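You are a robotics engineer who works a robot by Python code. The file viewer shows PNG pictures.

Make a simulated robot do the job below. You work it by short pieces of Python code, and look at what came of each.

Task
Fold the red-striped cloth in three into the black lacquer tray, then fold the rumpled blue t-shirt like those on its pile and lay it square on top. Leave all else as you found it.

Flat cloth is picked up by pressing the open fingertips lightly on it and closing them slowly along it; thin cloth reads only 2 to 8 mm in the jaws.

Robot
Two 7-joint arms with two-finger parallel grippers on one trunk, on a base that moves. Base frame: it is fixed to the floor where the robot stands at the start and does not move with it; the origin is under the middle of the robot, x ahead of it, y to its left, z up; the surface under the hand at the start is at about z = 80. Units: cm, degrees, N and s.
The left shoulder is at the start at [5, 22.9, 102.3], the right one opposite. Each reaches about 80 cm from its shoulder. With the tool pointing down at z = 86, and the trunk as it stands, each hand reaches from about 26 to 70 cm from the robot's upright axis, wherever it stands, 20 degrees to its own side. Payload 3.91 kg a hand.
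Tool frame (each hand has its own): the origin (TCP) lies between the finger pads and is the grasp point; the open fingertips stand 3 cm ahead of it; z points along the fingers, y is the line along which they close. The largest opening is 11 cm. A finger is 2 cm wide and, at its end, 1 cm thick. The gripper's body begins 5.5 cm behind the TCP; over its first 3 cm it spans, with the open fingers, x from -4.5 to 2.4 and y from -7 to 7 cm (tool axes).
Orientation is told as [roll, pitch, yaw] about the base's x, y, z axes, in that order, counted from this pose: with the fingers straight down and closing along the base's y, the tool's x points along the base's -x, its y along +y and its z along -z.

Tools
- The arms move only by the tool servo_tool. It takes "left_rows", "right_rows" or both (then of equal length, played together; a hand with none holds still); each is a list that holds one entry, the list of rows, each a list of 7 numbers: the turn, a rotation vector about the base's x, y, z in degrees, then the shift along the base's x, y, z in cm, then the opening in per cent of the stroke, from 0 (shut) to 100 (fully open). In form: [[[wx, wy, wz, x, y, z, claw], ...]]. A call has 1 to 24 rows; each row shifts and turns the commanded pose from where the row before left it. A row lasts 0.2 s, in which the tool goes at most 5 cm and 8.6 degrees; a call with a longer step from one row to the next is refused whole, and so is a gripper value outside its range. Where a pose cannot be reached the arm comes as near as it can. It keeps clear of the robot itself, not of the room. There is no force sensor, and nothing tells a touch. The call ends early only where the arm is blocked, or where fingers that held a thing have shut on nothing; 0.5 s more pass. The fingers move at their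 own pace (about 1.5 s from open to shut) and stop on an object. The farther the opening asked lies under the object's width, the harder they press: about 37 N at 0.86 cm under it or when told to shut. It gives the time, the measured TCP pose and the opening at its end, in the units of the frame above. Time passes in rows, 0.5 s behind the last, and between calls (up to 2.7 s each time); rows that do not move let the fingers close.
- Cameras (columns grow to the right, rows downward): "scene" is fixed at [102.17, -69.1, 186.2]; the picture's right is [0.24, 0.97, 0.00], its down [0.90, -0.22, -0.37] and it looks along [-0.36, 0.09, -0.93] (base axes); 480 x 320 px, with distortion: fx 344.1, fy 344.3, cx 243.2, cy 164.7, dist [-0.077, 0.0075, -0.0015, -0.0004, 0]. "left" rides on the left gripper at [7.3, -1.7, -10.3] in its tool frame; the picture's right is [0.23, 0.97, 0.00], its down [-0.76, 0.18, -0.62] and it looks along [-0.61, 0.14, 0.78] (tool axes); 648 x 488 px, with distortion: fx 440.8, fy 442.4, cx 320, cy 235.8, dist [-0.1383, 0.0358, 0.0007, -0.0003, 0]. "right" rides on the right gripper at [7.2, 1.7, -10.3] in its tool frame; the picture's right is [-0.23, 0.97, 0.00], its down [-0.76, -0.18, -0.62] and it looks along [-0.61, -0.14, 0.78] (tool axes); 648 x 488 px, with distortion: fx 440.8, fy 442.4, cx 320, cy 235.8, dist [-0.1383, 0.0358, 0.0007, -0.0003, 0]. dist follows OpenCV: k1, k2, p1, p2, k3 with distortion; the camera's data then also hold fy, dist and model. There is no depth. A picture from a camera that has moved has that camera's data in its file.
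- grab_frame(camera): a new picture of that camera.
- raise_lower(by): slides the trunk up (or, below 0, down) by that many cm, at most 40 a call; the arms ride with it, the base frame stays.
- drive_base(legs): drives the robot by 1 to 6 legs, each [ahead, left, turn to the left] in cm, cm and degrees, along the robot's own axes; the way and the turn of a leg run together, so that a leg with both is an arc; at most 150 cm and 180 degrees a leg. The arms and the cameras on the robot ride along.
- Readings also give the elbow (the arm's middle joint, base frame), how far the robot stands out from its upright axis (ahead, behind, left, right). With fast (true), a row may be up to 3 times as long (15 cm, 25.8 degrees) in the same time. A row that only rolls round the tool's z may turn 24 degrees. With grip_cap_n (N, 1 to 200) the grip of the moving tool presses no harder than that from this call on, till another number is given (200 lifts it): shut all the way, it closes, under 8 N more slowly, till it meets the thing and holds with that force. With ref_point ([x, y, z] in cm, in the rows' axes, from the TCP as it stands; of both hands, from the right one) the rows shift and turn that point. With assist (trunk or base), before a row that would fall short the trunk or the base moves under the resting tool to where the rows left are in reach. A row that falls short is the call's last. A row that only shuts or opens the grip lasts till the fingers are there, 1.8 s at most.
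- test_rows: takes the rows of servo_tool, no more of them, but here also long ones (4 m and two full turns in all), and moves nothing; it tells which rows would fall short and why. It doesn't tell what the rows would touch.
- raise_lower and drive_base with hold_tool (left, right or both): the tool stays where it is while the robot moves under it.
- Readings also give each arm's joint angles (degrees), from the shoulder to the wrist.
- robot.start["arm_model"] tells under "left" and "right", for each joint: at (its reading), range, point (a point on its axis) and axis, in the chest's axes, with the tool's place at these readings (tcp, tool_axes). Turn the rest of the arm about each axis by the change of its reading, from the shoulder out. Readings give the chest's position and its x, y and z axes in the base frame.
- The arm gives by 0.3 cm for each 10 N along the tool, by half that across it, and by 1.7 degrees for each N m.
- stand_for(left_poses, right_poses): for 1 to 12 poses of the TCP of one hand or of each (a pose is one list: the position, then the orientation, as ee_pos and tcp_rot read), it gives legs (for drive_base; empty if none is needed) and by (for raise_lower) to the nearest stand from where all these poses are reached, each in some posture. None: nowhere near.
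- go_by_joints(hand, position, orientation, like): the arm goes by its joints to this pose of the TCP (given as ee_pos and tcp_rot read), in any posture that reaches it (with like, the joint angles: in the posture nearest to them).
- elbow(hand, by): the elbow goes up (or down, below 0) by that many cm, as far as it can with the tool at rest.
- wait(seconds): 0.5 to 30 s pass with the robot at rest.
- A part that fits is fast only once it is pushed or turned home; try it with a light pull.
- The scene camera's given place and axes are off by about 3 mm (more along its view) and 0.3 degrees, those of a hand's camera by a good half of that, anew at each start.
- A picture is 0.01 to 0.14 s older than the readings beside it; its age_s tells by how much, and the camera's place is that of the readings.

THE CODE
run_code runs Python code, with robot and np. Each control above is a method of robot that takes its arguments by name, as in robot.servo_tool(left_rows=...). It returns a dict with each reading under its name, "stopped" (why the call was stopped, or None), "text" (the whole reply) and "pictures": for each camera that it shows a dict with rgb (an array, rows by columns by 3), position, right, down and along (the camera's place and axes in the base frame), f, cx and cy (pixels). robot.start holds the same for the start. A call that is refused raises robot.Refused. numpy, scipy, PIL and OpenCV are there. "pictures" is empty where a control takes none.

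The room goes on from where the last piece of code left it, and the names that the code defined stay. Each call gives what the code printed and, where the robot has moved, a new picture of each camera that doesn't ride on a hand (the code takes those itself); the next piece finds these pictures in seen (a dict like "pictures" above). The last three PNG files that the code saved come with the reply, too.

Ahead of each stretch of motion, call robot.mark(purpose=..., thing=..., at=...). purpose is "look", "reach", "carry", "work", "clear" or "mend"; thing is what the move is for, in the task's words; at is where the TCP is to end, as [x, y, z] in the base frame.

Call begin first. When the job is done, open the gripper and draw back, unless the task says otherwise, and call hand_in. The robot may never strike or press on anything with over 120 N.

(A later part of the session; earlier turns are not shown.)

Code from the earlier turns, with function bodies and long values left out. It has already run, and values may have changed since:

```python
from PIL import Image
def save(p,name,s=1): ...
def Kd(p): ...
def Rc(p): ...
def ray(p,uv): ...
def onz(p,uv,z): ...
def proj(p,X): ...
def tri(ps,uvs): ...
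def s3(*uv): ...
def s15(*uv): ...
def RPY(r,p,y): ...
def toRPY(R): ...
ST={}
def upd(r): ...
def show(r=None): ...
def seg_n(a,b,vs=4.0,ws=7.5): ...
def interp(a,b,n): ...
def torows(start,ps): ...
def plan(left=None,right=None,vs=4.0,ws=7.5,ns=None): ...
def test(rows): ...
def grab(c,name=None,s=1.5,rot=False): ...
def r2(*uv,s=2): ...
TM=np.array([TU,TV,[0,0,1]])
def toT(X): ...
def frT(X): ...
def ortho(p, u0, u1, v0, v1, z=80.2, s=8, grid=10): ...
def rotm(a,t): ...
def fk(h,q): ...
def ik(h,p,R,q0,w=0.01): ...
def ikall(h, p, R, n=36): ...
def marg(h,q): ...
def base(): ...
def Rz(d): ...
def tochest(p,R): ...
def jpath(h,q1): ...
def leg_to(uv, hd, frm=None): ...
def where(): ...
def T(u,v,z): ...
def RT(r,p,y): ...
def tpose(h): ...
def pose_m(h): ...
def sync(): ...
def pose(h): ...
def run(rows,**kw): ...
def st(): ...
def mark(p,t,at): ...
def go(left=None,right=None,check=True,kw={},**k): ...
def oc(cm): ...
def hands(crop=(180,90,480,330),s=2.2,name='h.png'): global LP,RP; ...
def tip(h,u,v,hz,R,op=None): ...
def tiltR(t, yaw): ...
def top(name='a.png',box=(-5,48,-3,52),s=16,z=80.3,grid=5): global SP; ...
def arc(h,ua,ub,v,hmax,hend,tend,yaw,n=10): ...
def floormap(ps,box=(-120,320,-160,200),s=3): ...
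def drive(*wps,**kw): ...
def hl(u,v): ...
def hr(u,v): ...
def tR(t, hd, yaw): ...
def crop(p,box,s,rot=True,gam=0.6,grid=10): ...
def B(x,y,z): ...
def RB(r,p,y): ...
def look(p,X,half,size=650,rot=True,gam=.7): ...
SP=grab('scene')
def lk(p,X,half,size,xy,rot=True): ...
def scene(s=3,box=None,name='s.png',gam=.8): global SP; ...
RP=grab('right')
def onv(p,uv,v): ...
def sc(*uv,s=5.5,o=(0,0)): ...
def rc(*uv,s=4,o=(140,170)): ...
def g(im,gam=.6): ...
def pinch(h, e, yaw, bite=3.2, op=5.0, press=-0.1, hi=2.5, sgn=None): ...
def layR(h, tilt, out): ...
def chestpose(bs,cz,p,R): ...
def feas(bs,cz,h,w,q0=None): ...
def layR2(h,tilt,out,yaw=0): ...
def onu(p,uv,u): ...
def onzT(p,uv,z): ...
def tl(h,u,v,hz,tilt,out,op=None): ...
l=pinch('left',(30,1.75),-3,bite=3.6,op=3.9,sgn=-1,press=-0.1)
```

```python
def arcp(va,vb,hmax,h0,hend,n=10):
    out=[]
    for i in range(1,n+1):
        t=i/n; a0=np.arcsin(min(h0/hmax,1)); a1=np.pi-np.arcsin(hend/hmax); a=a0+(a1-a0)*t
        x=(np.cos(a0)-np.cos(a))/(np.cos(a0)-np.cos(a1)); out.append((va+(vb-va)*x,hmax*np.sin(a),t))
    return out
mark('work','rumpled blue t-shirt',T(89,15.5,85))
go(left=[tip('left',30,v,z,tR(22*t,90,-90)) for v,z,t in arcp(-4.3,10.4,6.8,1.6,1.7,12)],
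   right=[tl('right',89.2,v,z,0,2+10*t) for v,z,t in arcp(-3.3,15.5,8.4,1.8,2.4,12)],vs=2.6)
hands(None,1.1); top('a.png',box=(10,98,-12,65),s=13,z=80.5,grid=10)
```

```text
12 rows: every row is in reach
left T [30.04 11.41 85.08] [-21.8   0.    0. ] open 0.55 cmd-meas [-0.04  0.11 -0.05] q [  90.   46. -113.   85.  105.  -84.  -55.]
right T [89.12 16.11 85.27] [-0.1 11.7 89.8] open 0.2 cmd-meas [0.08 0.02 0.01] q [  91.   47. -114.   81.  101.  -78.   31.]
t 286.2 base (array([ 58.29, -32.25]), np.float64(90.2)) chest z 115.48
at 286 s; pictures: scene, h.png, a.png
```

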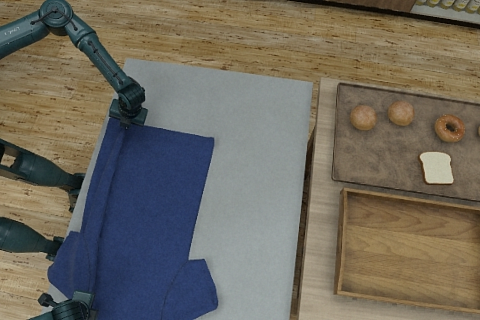

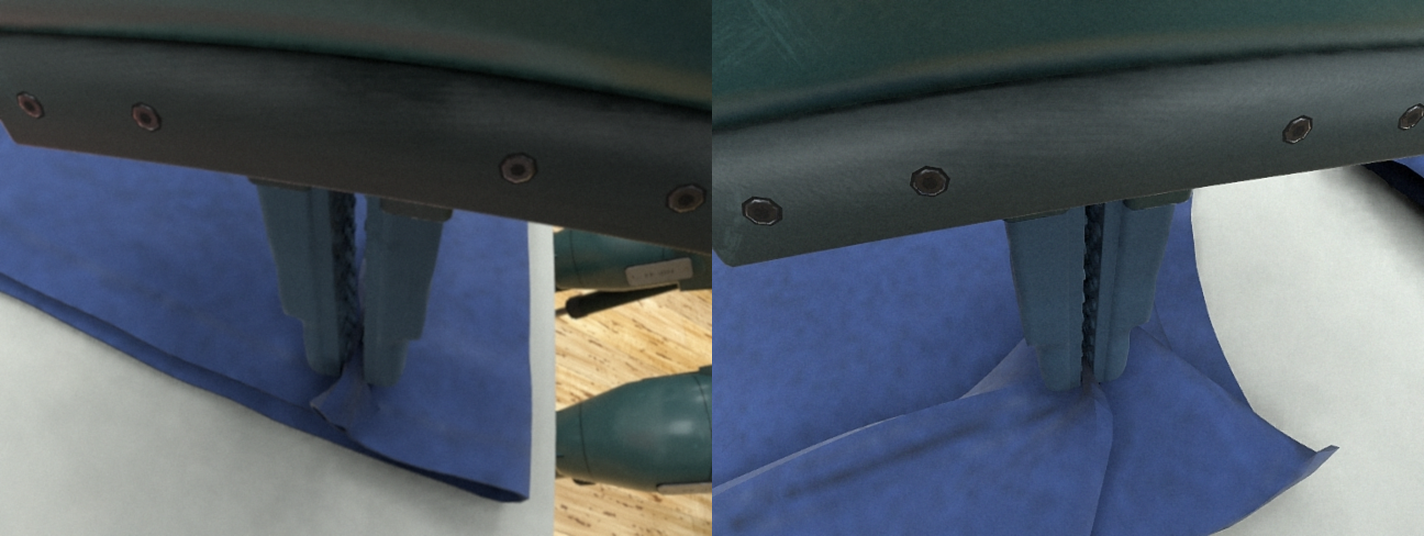

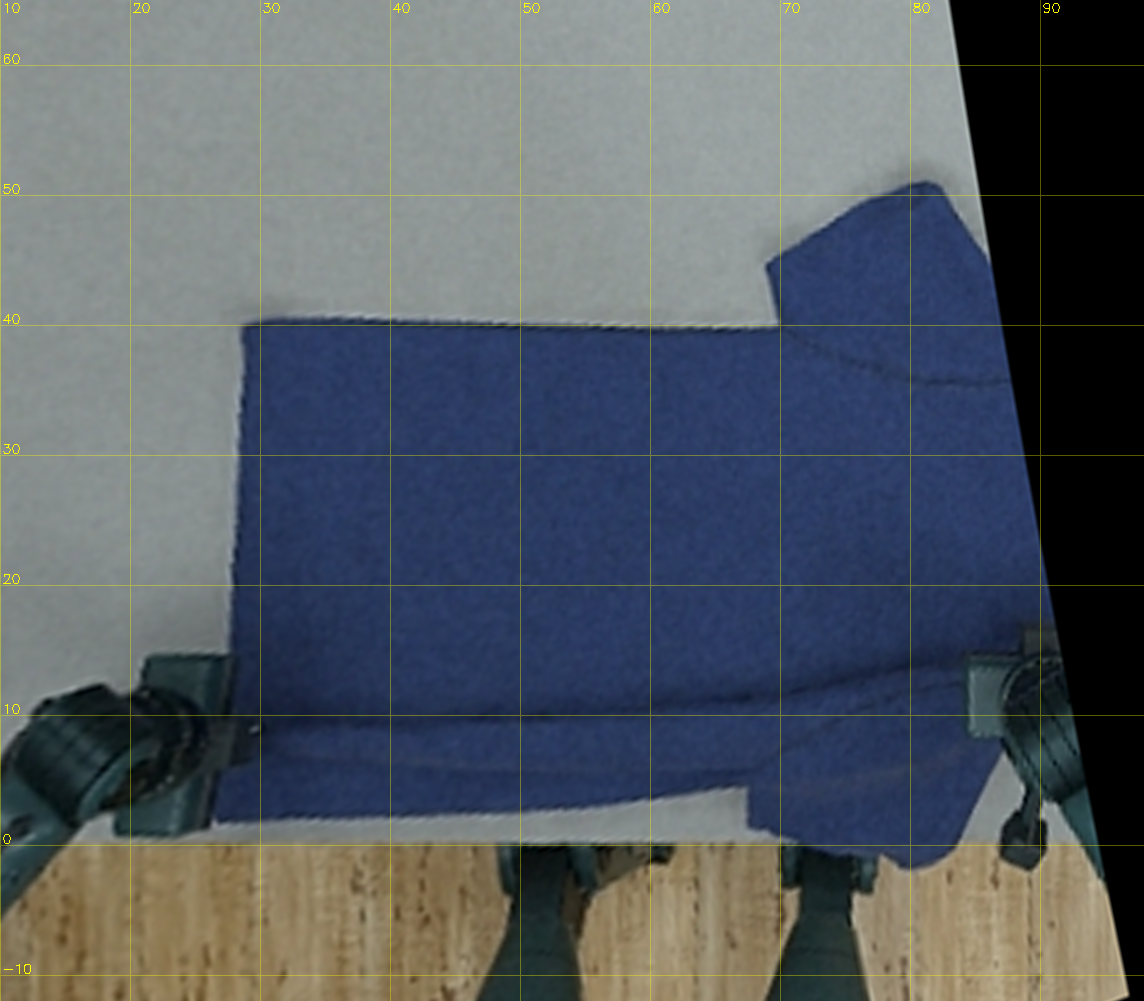

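```python
mark('reach','rumpled blue t-shirt',T(80,3,83))
go(right=[tl('right',89.2,18.6,2.4,0,12),tl('right',89.6,18.6,2.6,0,12,oc(2.6)),tl('right',89.8,17,6.5,0,8,oc(3)),tip('right',81,3,7.5,RT(0,0,165),oc(4.4))],vs=[1.6,2,2.5,3],ns=[0,3,2,0],ws=8.4)
hands(None,1.1); top('a.png',box=(10,98,-12,65),s=13,z=80.5,grid=10)
Image.fromarray(g(ortho(RP,62,88,-6,16,z=80.6,s=36,grid=2))).save('b.png')
```

```text
16 rows: every row is in reach
left T [30.04 11.43 85.07] [-21.7   0.1  -0. ] open 0.55 cmd-meas [-0.04  0.09 -0.04] q [  90.   46. -113.   85.  105.  -84.  -55.]
right T [80.96  2.97 90.42] [ -0.2   0.  165.3] open 4.26 cmd-meas [0.04 0.03 0.03] q [ 101.   60. -115.  128.   84.  -74.   -7.]
t 290.0 base (array([ 58.29, -32.25]), np.float64(90.2)) chest z 115.44
at 290 s; pictures: scene, h.png, a.png, b.png
```

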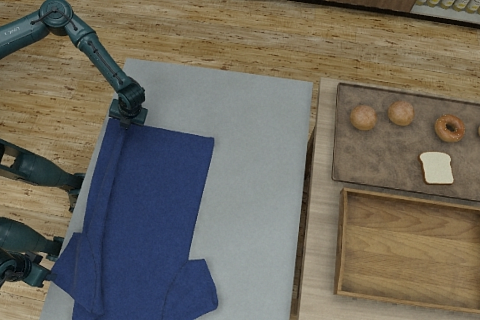

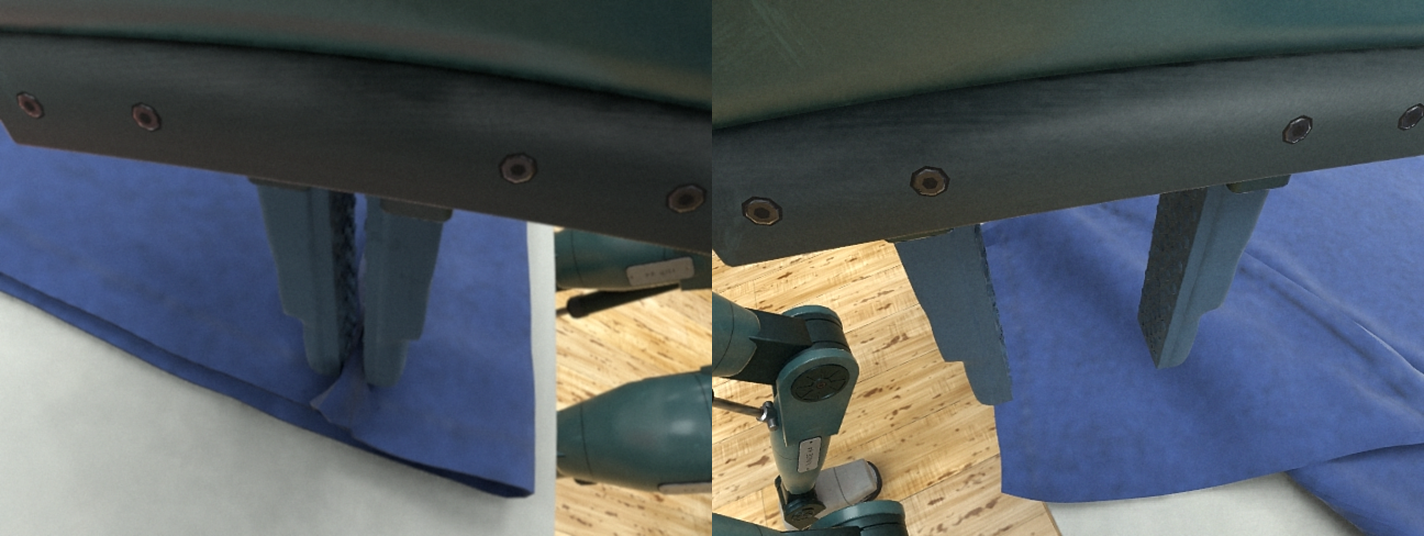

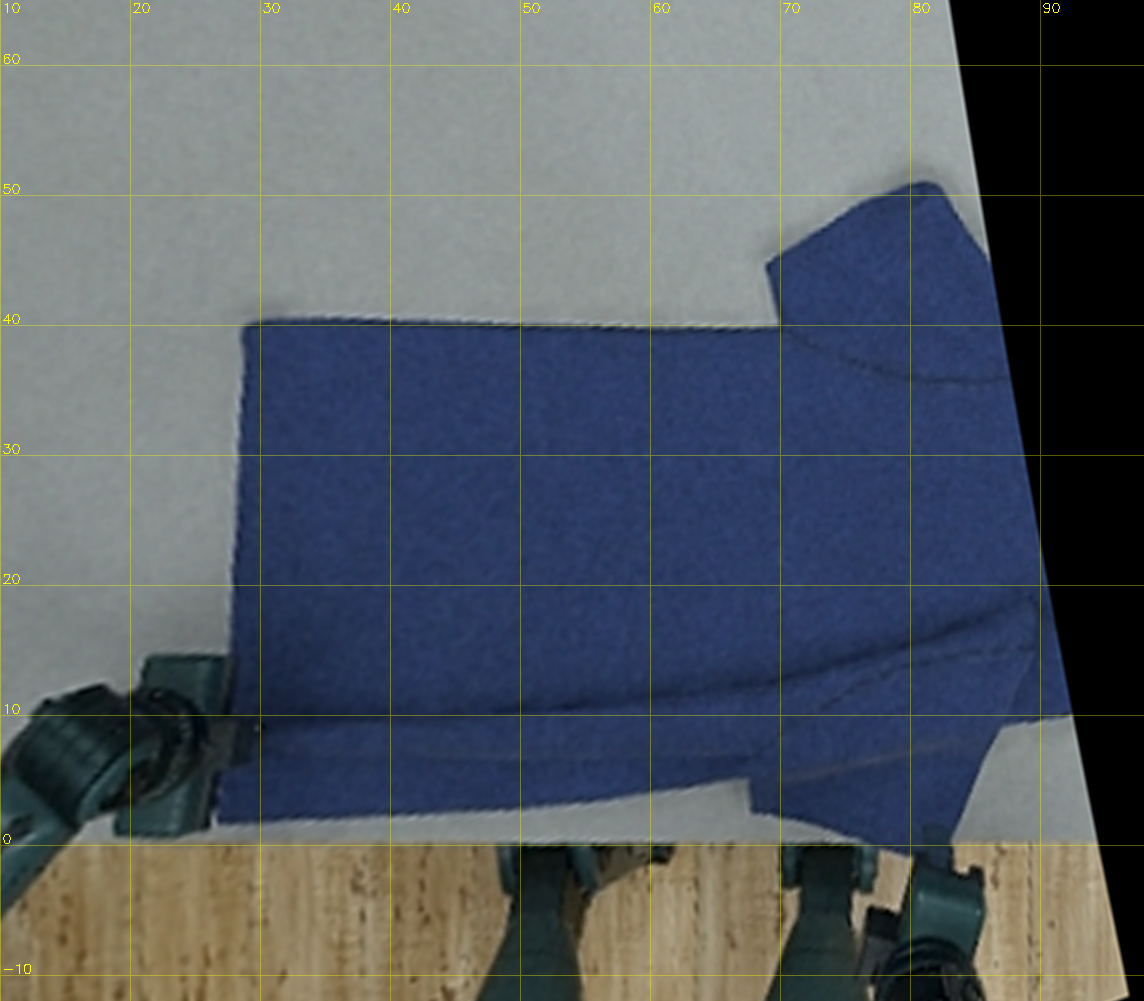

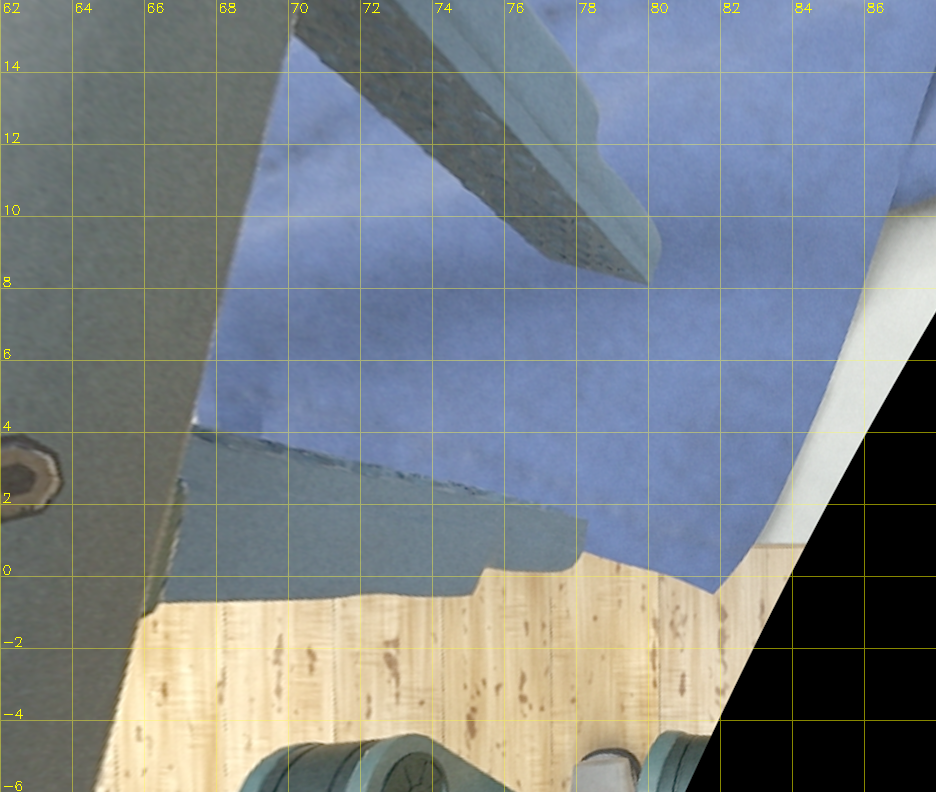

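```python
r_=pinch('right',(76.9,1.2),165,bite=3.4,op=3.8,sgn=1,press=-0.1); print([toT(w[0]) for w in r_])
go(right=r_,vs=2.5,ns=[0,1,2,8])
hands((150,170,500,488),2)
```

```text
[array([77.29,  2.65, 85.45]), array([77.29,  2.65, 83.55]), array([77.29,  2.65, 82.85]), array([77.74,  4.34, 82.85])]
14 rows: every row is in reach
left T [30.03 11.42 85.08] [-21.7   0.   -0. ] open 0.55 cmd-meas [-0.03  0.11 -0.05] q [  90.   46. -113.   85.  105.  -84.  -55.]
right T [77.66  4.27 82.98] [  0.1   0.1 164.9] open 0.58 cmd-meas [ 0.08  0.07 -0.13] q [  91.   49. -118.  119.   76.  -66.   -1.]
t 293.1 base (array([ 58.29, -32.25]), np.float64(90.2)) chest z 115.37
at 293 s; pictures: scene, h.png
```

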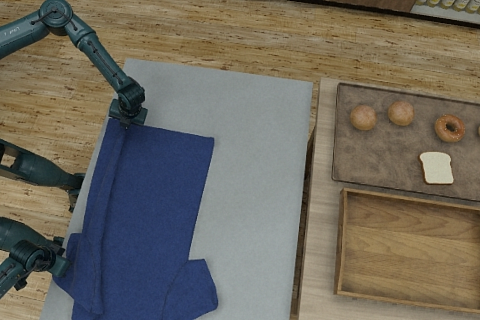

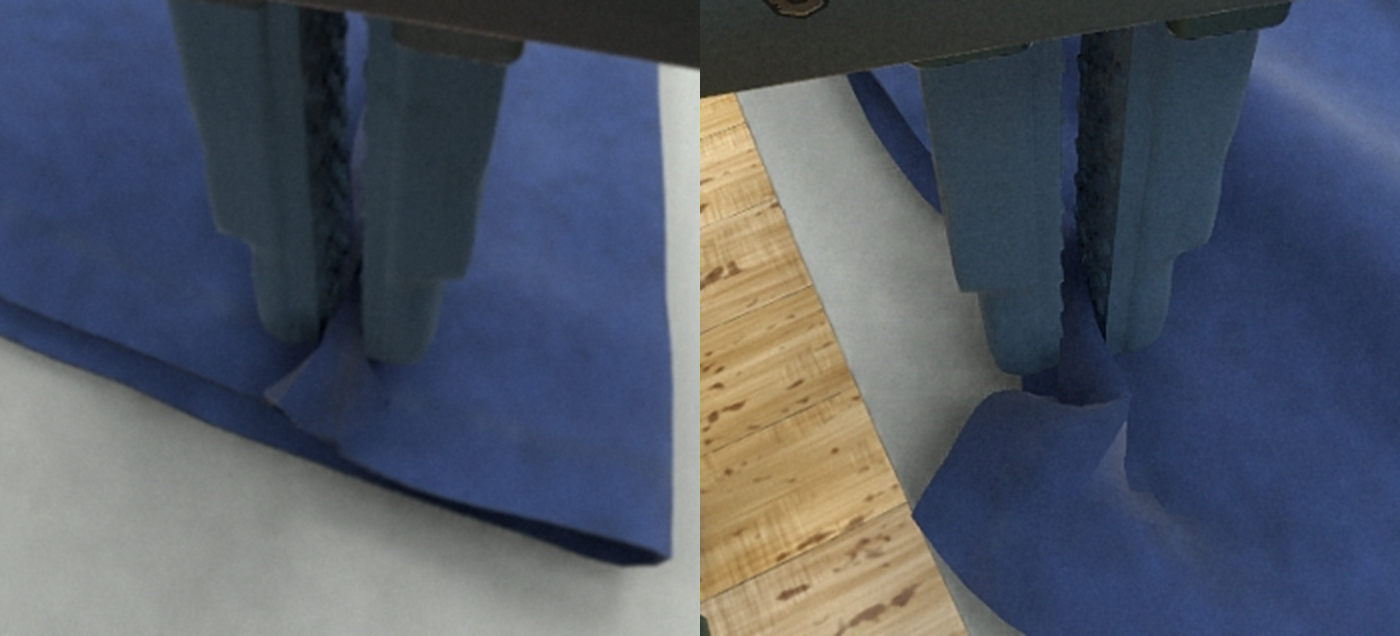

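```python
def RY(t,yaw): return TM.T@rotm([1,0,0],np.radians(-t))@RPY(0,0,yaw)   # t>0: fingers point to -v
mark('work','rumpled blue t-shirt',T(78,19,85))
go(left=[tip('left',30,9,4,RY(15,0)),tip('left',30,5.5,6,RY(6,0)),tip('left',30,4.2,6.5,RY(0,0))],
   right=[tip('right',77.8,1.5,5,RY(-6,166)),tip('right',78,-3.5,10.5,RY(-12,170)),tip('right',78.2,-2,13.8,RY(-8,178))],vs=2.2)
hands(None,1.1); scene(4,(0,90,260,320),gam=.6)
```

```text
9 rows: right hand would fall short: row 6, 7 (row 6: joint 4 at its end (1 is at the shoulder); short by 1.1 cm and 1.0 degrees; the last pose is in reach with the trunk moved by -5.0 cm; with assist the robot looks for a place from which the rows are in reach)
Traceback (most recent call last):
  File "code77", line 4, in <module>
    go(left=[tip('left',30,9,4,RY(15,0)),tip('left',30,5.5,6,RY(6,0)),tip('left',30,4.2,6.5,RY(0,0))],
    ~~^^^^^^^^^^^^^^^^^^^^^^^^^^^^^^^^^^^^^^^^^^^^^^^^^^^^^^^^^^^^^^^^^^^^^^^^^^^^^^^^^^^^^^^^^^^^^^^^
  File "code13", line 32, in go
    if 'every row' not in t['text']: raise Exception('not reachable')
                                     ^^^^^^^^^^^^^^^^^^^^^^^^^^^^^^^^
Exception: not reachable
at 293 s; pictures: scene
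```

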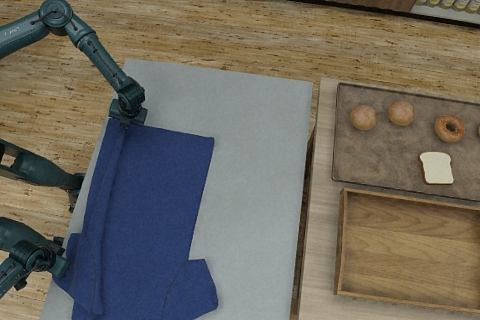

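```python
go(left=[tip('left',30,9,4,RY(15,0)),tip('left',30,5.5,6,RY(6,0)),tip('left',30,4.2,6.5,RY(0,0))],
   right=[tip('right',77.8,1.5,5,RY(0,166)),tip('right',78,-3.5,10.5,RY(0,170)),tip('right',78.2,-2,13.8,RY(0,178))],vs=2.2)
hands(None,1.1); scene(4,(0,90,260,320),gam=.6)
```

```text
9 rows: every row is in reach
left T [30.05  4.19 90.13] [-0.1  0.1 -0. ] open 0.55 cmd-meas [-0.05  0.01 -0.08] q [ 100.   68. -114.  123.   85.  -75.  -34.]
right T [78.13 -2.04 96.73] [  0.2  -0.1 178. ] open 0.32 cmd-meas [0.07 0.04 0.02] q [ 108.   59. -109.  139.   94.  -81.  -10.]
t 295.7 base (array([ 58.3 , -32.24]), np.float64(90.2)) chest z 115.48
at 296 s; pictures: scene, h.png, s.png
```

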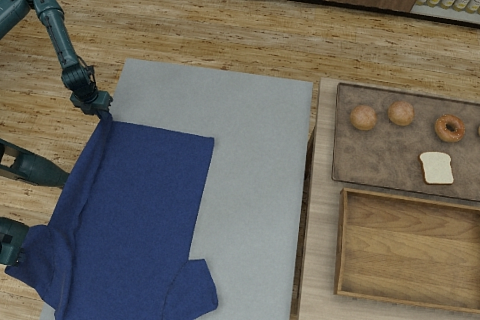

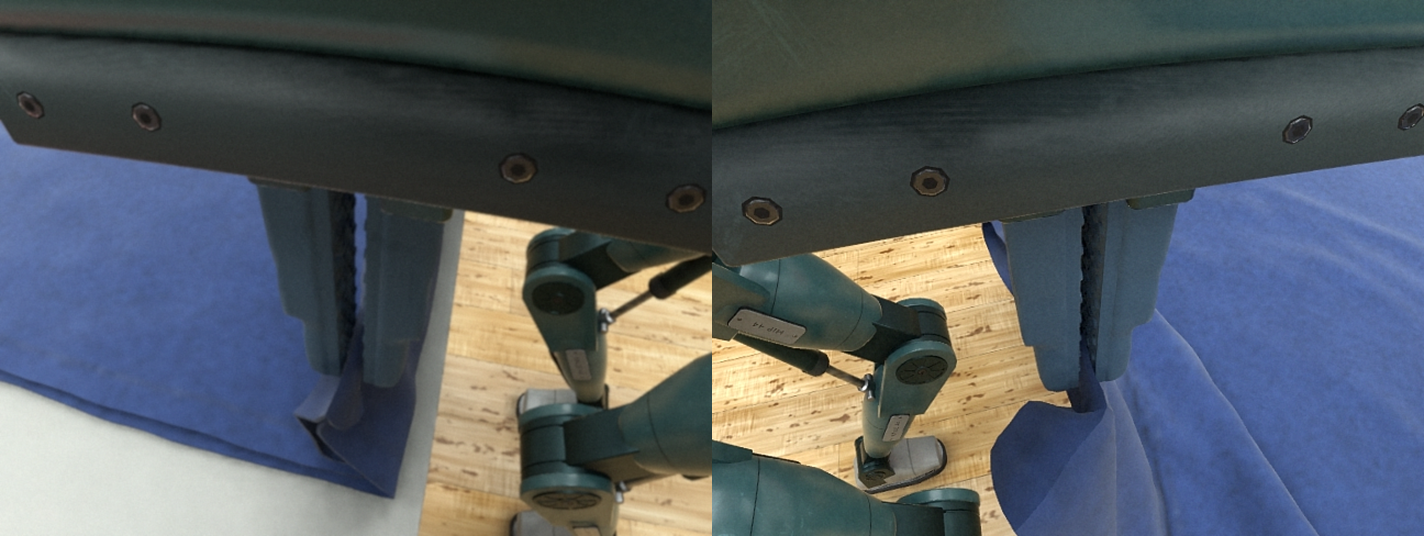

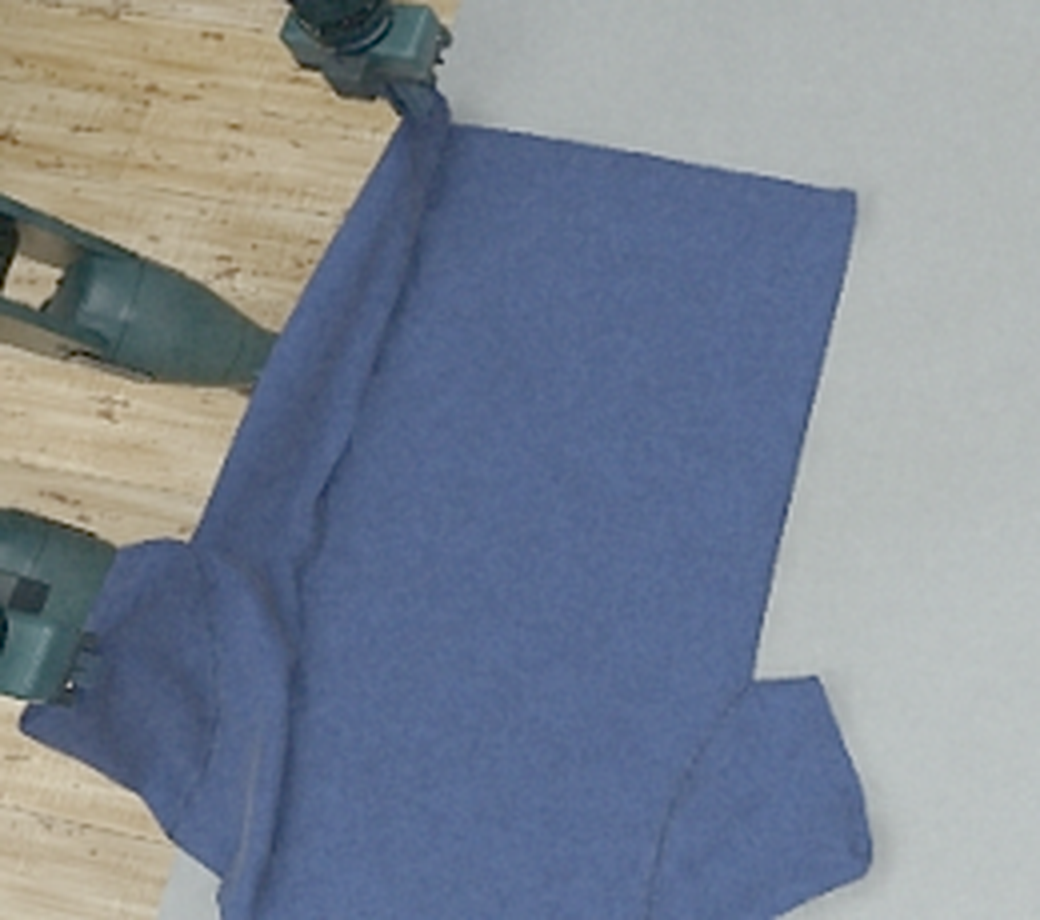

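```python
st()
hands(None,1.1); top('a.png',box=(20,98,-20,56),s=13,z=80.5,grid=10)
Image.fromarray(crop(RP,(230,170,560,488),3,gam=.6)).save('b.png')
```

```text
left T [30.05  4.19 90.13] [-0.1  0.1 -0. ] open 0.55 cmd-meas [-0.05  0.01 -0.08] q [ 100.   68. -114.  123.   85.  -75.  -34.]
right T [78.13 -2.04 96.73] [  0.2  -0.1 178. ] open 0.32 cmd-meas [0.07 0.04 0.02] q [ 108.   59. -109.  139.   94.  -81.  -10.]
t 295.7 base (array([ 58.3 , -32.24]), np.float64(90.2)) chest z 115.48
at 296 s; pictures: h.png, a.png, b.png
```

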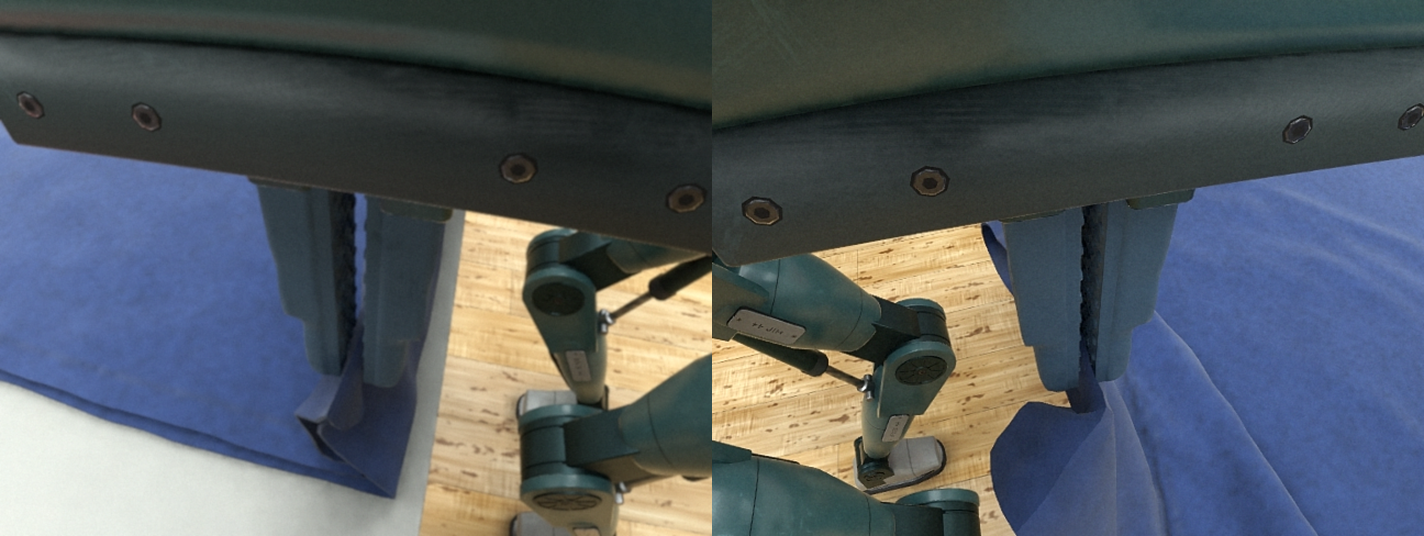

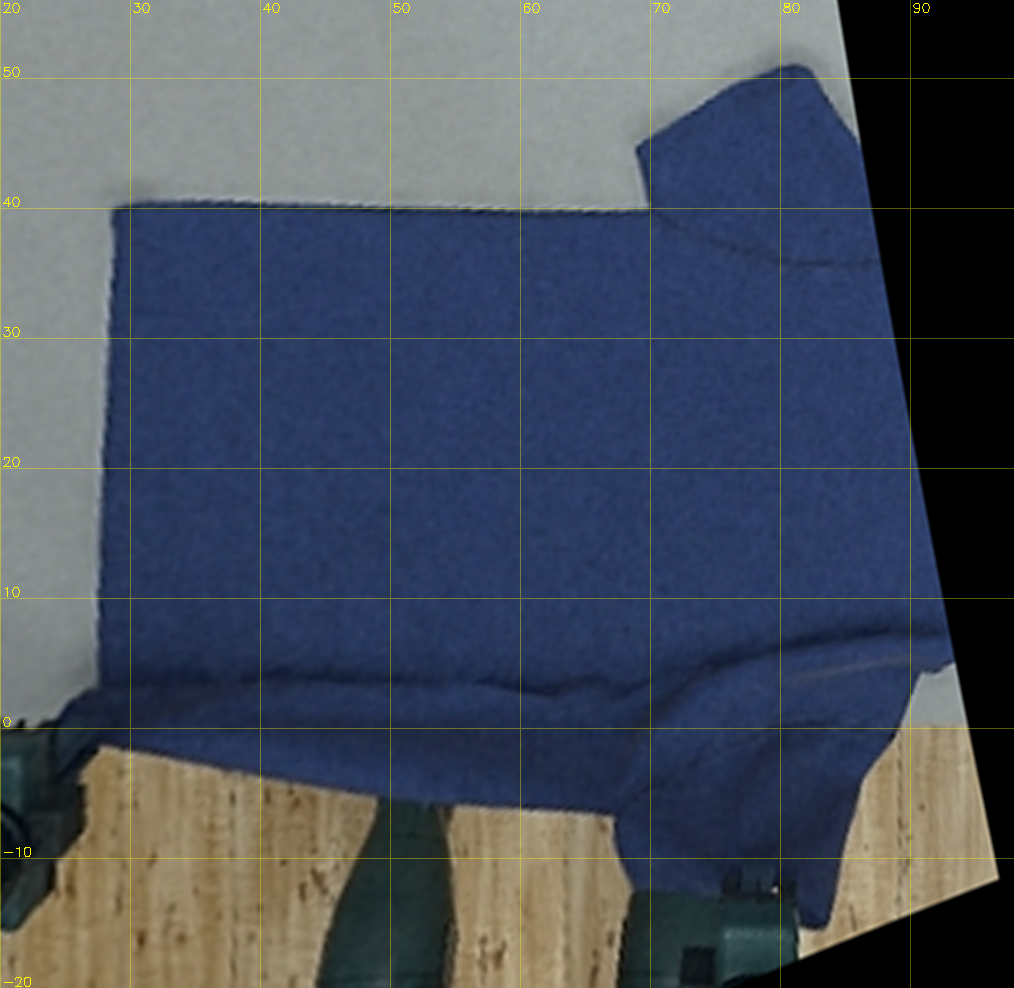

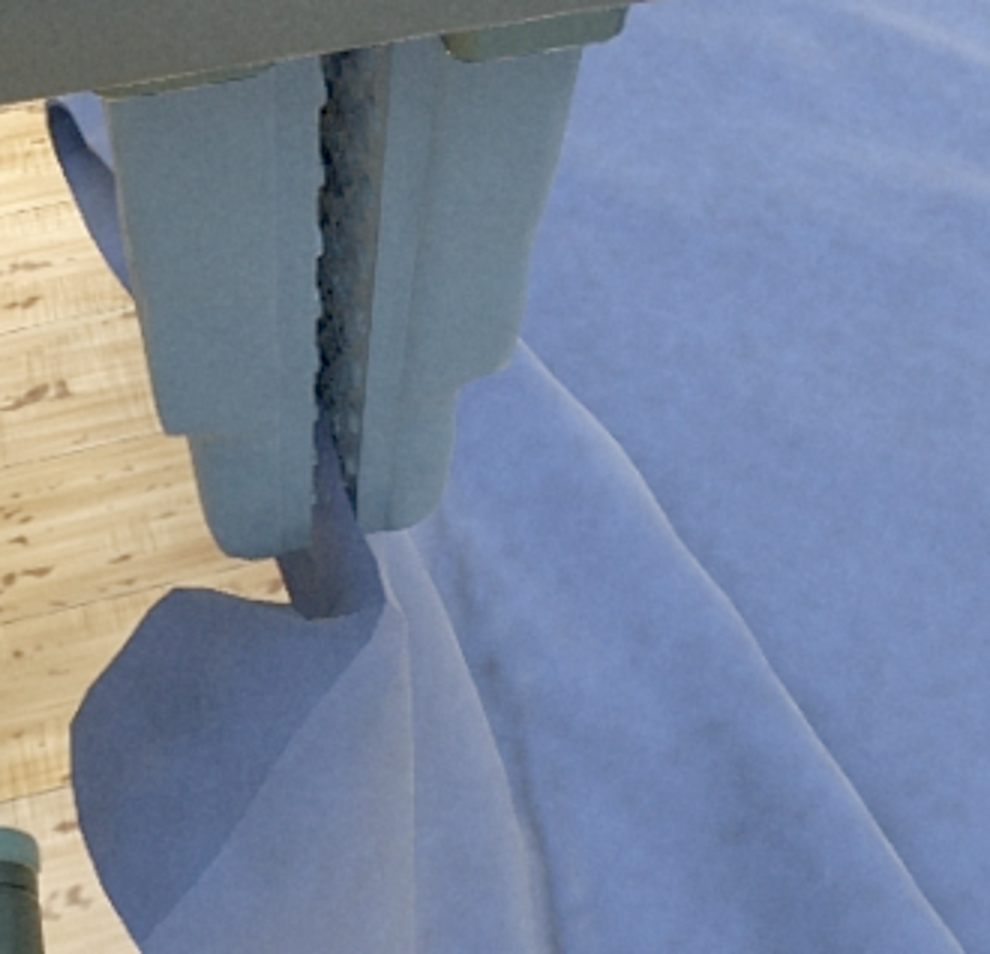

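```python
mark('work','rumpled blue t-shirt',T(78,-8,93))
go(left=[tip('left',30,-1.6,4.4,RY(0,0))],right=[tip('right',78,-9.5,9.5,RY(14,172))],vs=1.8)
hands(None,1.1); top('a.png',box=(20,98,-20,56),s=13,z=80.5,grid=10)
```

```text
5 rows: every row is in reach
left T [30.06 -1.64 88.  ] [-0.1 -0.1  0. ] open 0.55 cmd-meas [-0.06  0.04 -0.05] q [  96.   75. -116.  134.   76.  -74.  -29.]
right T [77.92 -8.83 92.37] [ 13.8   2.1 172.3] open 0.32 cmd-meas [ 0.08  0.06 -0.01] q [ 102.   58. -115.  142.   96.  -78.   -1.]
t 298.0 base (array([ 58.3 , -32.24]), np.float64(90.2)) chest z 115.45
at 298 s; pictures: scene, h.png, a.png
```

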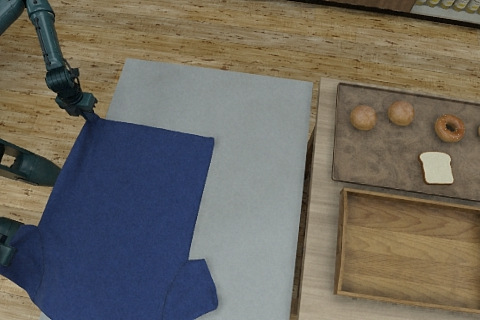

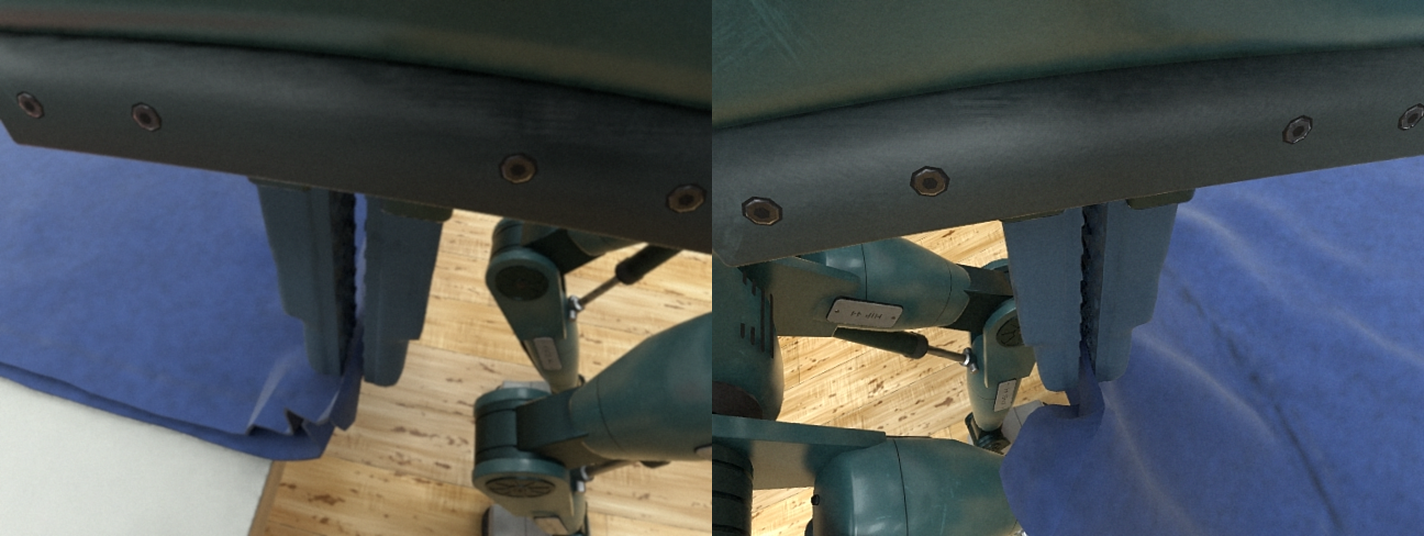

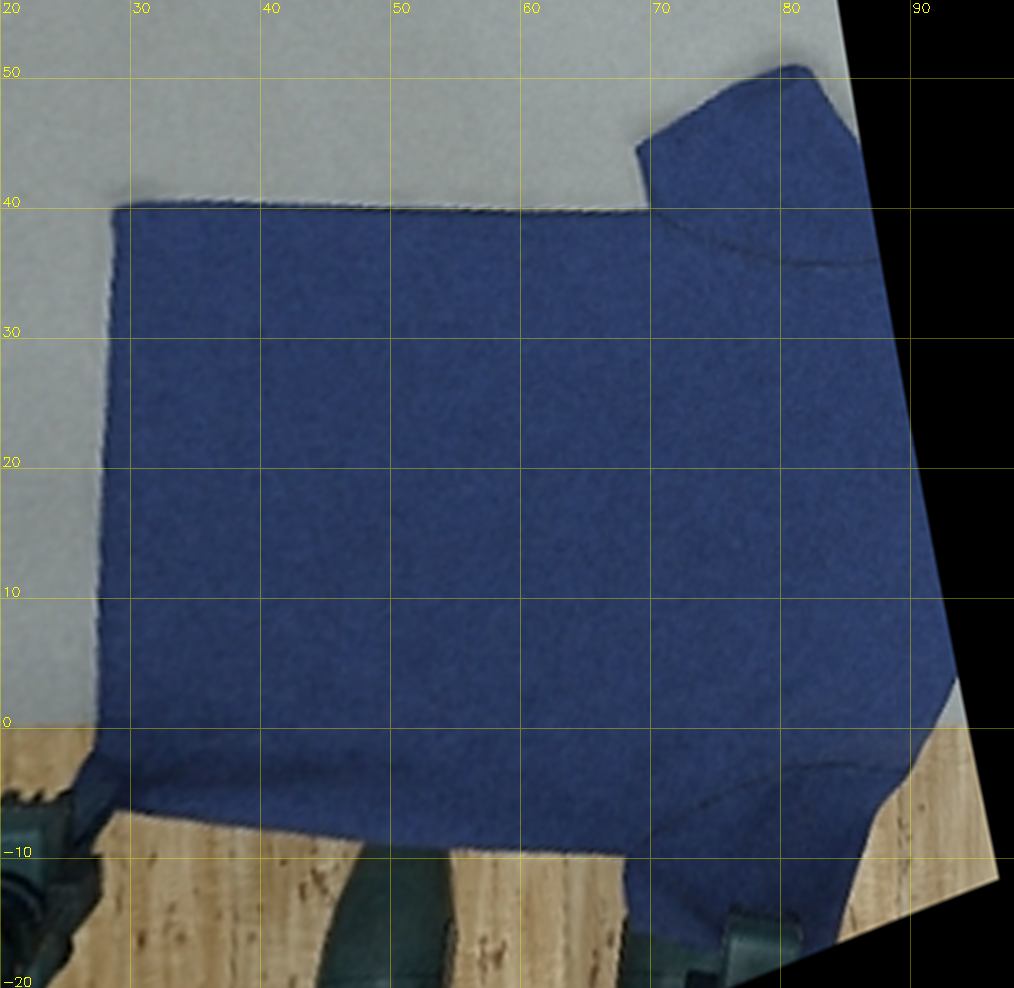

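```python
def circ(vc,r0,r1,a0,a1,n):
    return [(vc+(r0+(r1-r0)*t)*np.cos(np.radians(a0+(a1-a0)*t)),(r0+(r1-r0)*t)*np.sin(np.radians(a0+(a1-a0)*t)),t) for t in np.arange(1,n+1)/n]
mark('work','rumpled blue t-shirt',T(78.3,20,85))
go(left=[tip('left',30,v,z,RY(22*t,0)) for v,z,t in circ(3.6,6.9,8.6,140,12,15)],
   right=[tip('right',78+.3*t,v,z,RY(14+8*t,172+26*t)) for v,z,t in circ(3.4,16,15.4,143.6,9,15)],vs=3)
hands(None,1.1); top('a.png',box=(20,98,-8,56),s=16,z=80.8,grid=10)
```

```text
15 rows: every row is in reach
left T [30.07 13.05 85.1 ] [-21.6  -0.1  -0. ] open 0.55 cmd-meas [-0.07  0.09  0.02] q [  90.   43. -114.   80.  107.  -84.  -57.]
right T [78.21 19.68 85.05] [  21.2   -6.3 -163.2] open 0.32 cmd-meas [0.09 0.06 0.09] q [  86.   24. -109.   58.  110.  -89.  -77.]
t 301.6 base (array([ 58.29, -32.23]), np.float64(90.2)) chest z 115.36
at 302 s; pictures: scene, h.png, a.png
```

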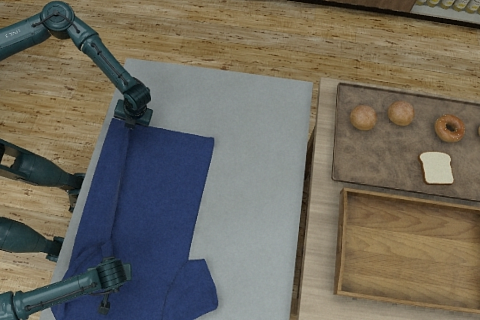

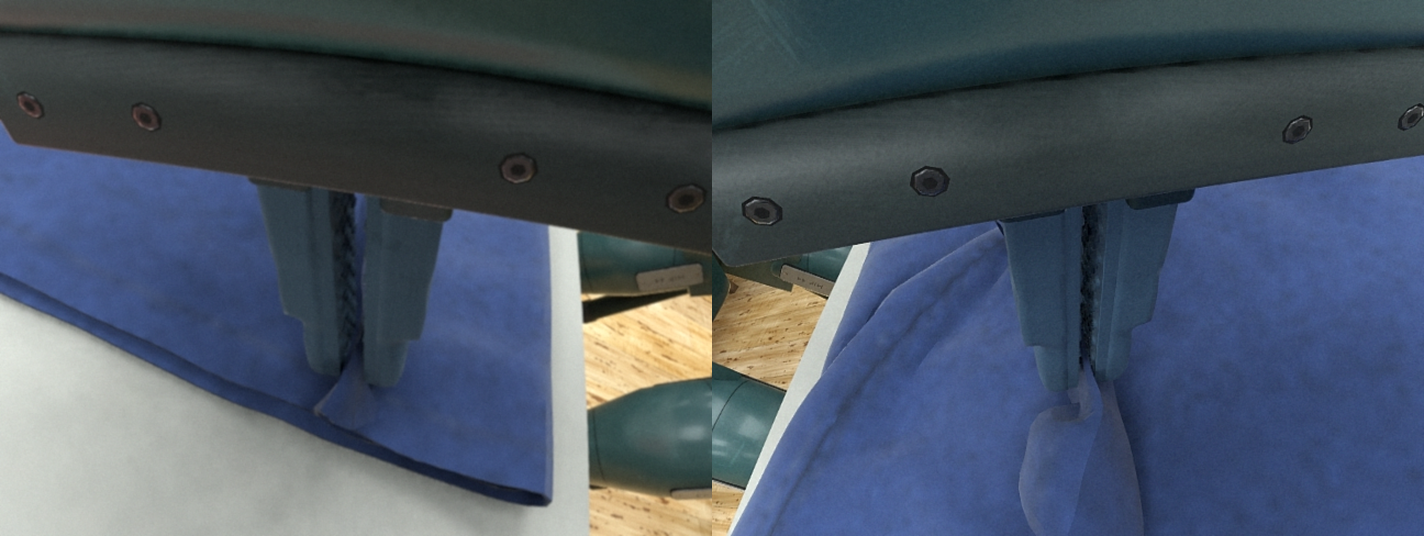

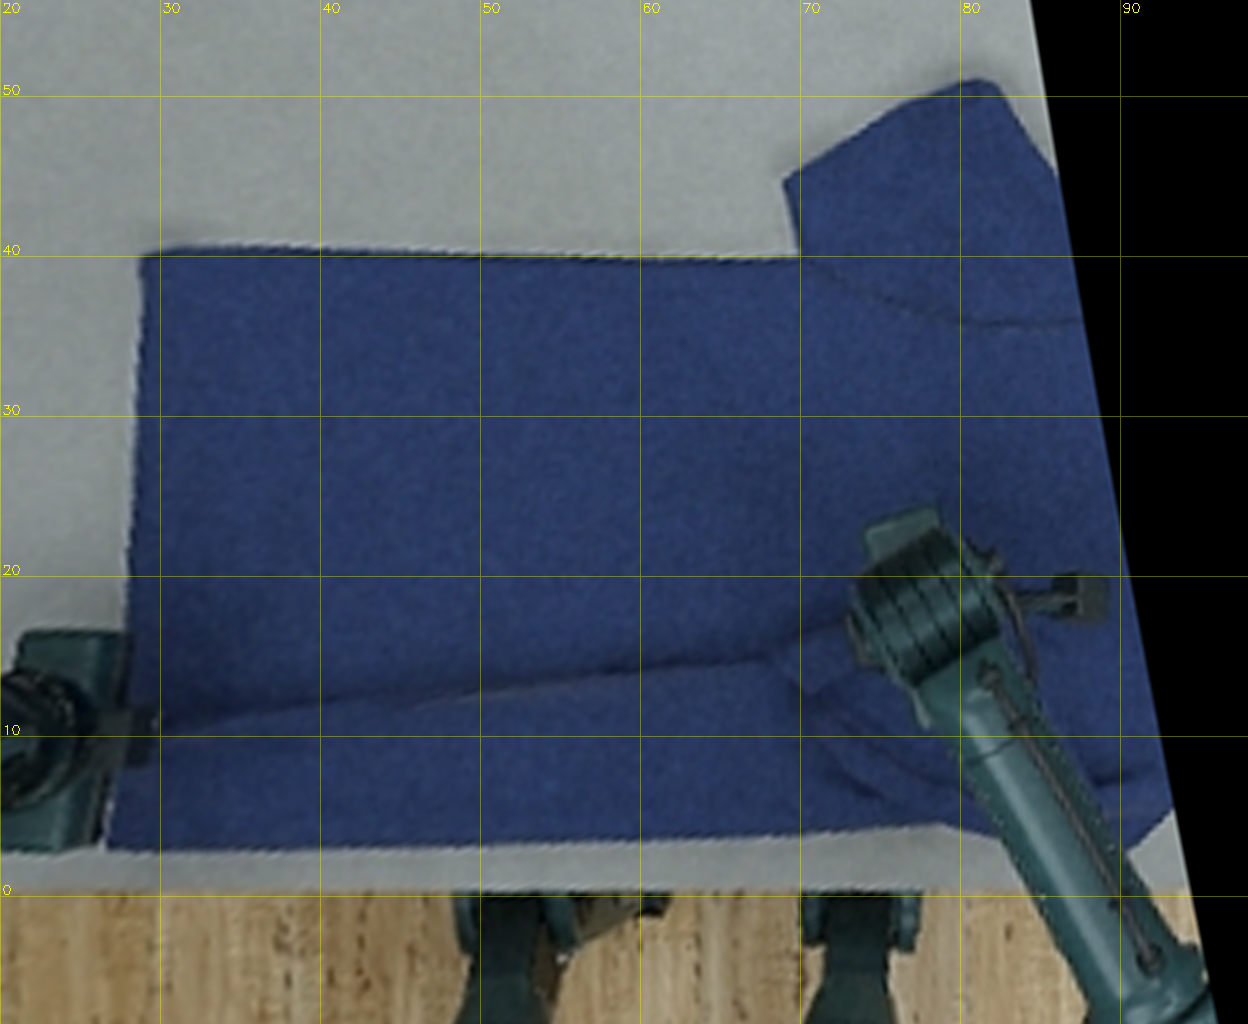

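```python
Image.fromarray(g(ortho(SP,62,98,-3,27,z=81,s=30,grid=5),.5)).save('b0.png')
go(right=[tip('right',78.9,21.4,2.6,RY(20,202))],vs=1.0)
hands(None,1.1); top('a.png',box=(62,98,-3,27),s=30,z=81,grid=5)
Image.fromarray(g(np.hstack([np.array(Image.open('b0.png'))[:, :, :3],g(np.array(Image.open('a.png')),.5)]),1)).resize((1620,675)).save('a.png')
```

```text
3 rows: every row is in reach
left T [30.05 13.15 85.14] [-21.7  -0.1  -0. ] open 0.55 cmd-meas [-0.05 -0.01 -0.02] q [  90.   43. -114.   80.  107.  -85.  -57.]
right T [78.84 22.38 85.31] [  18.6   -7.3 -159.3] open 0.32 cmd-meas [0.06 0.05 0.06] q [  85.   21. -107.   49.  108.  -90.  -86.]
t 303.0 base (array([ 58.29, -32.25]), np.float64(90.2)) chest z 115.35
at 303 s; pictures: scene, b0.png, h.png, a.png
```

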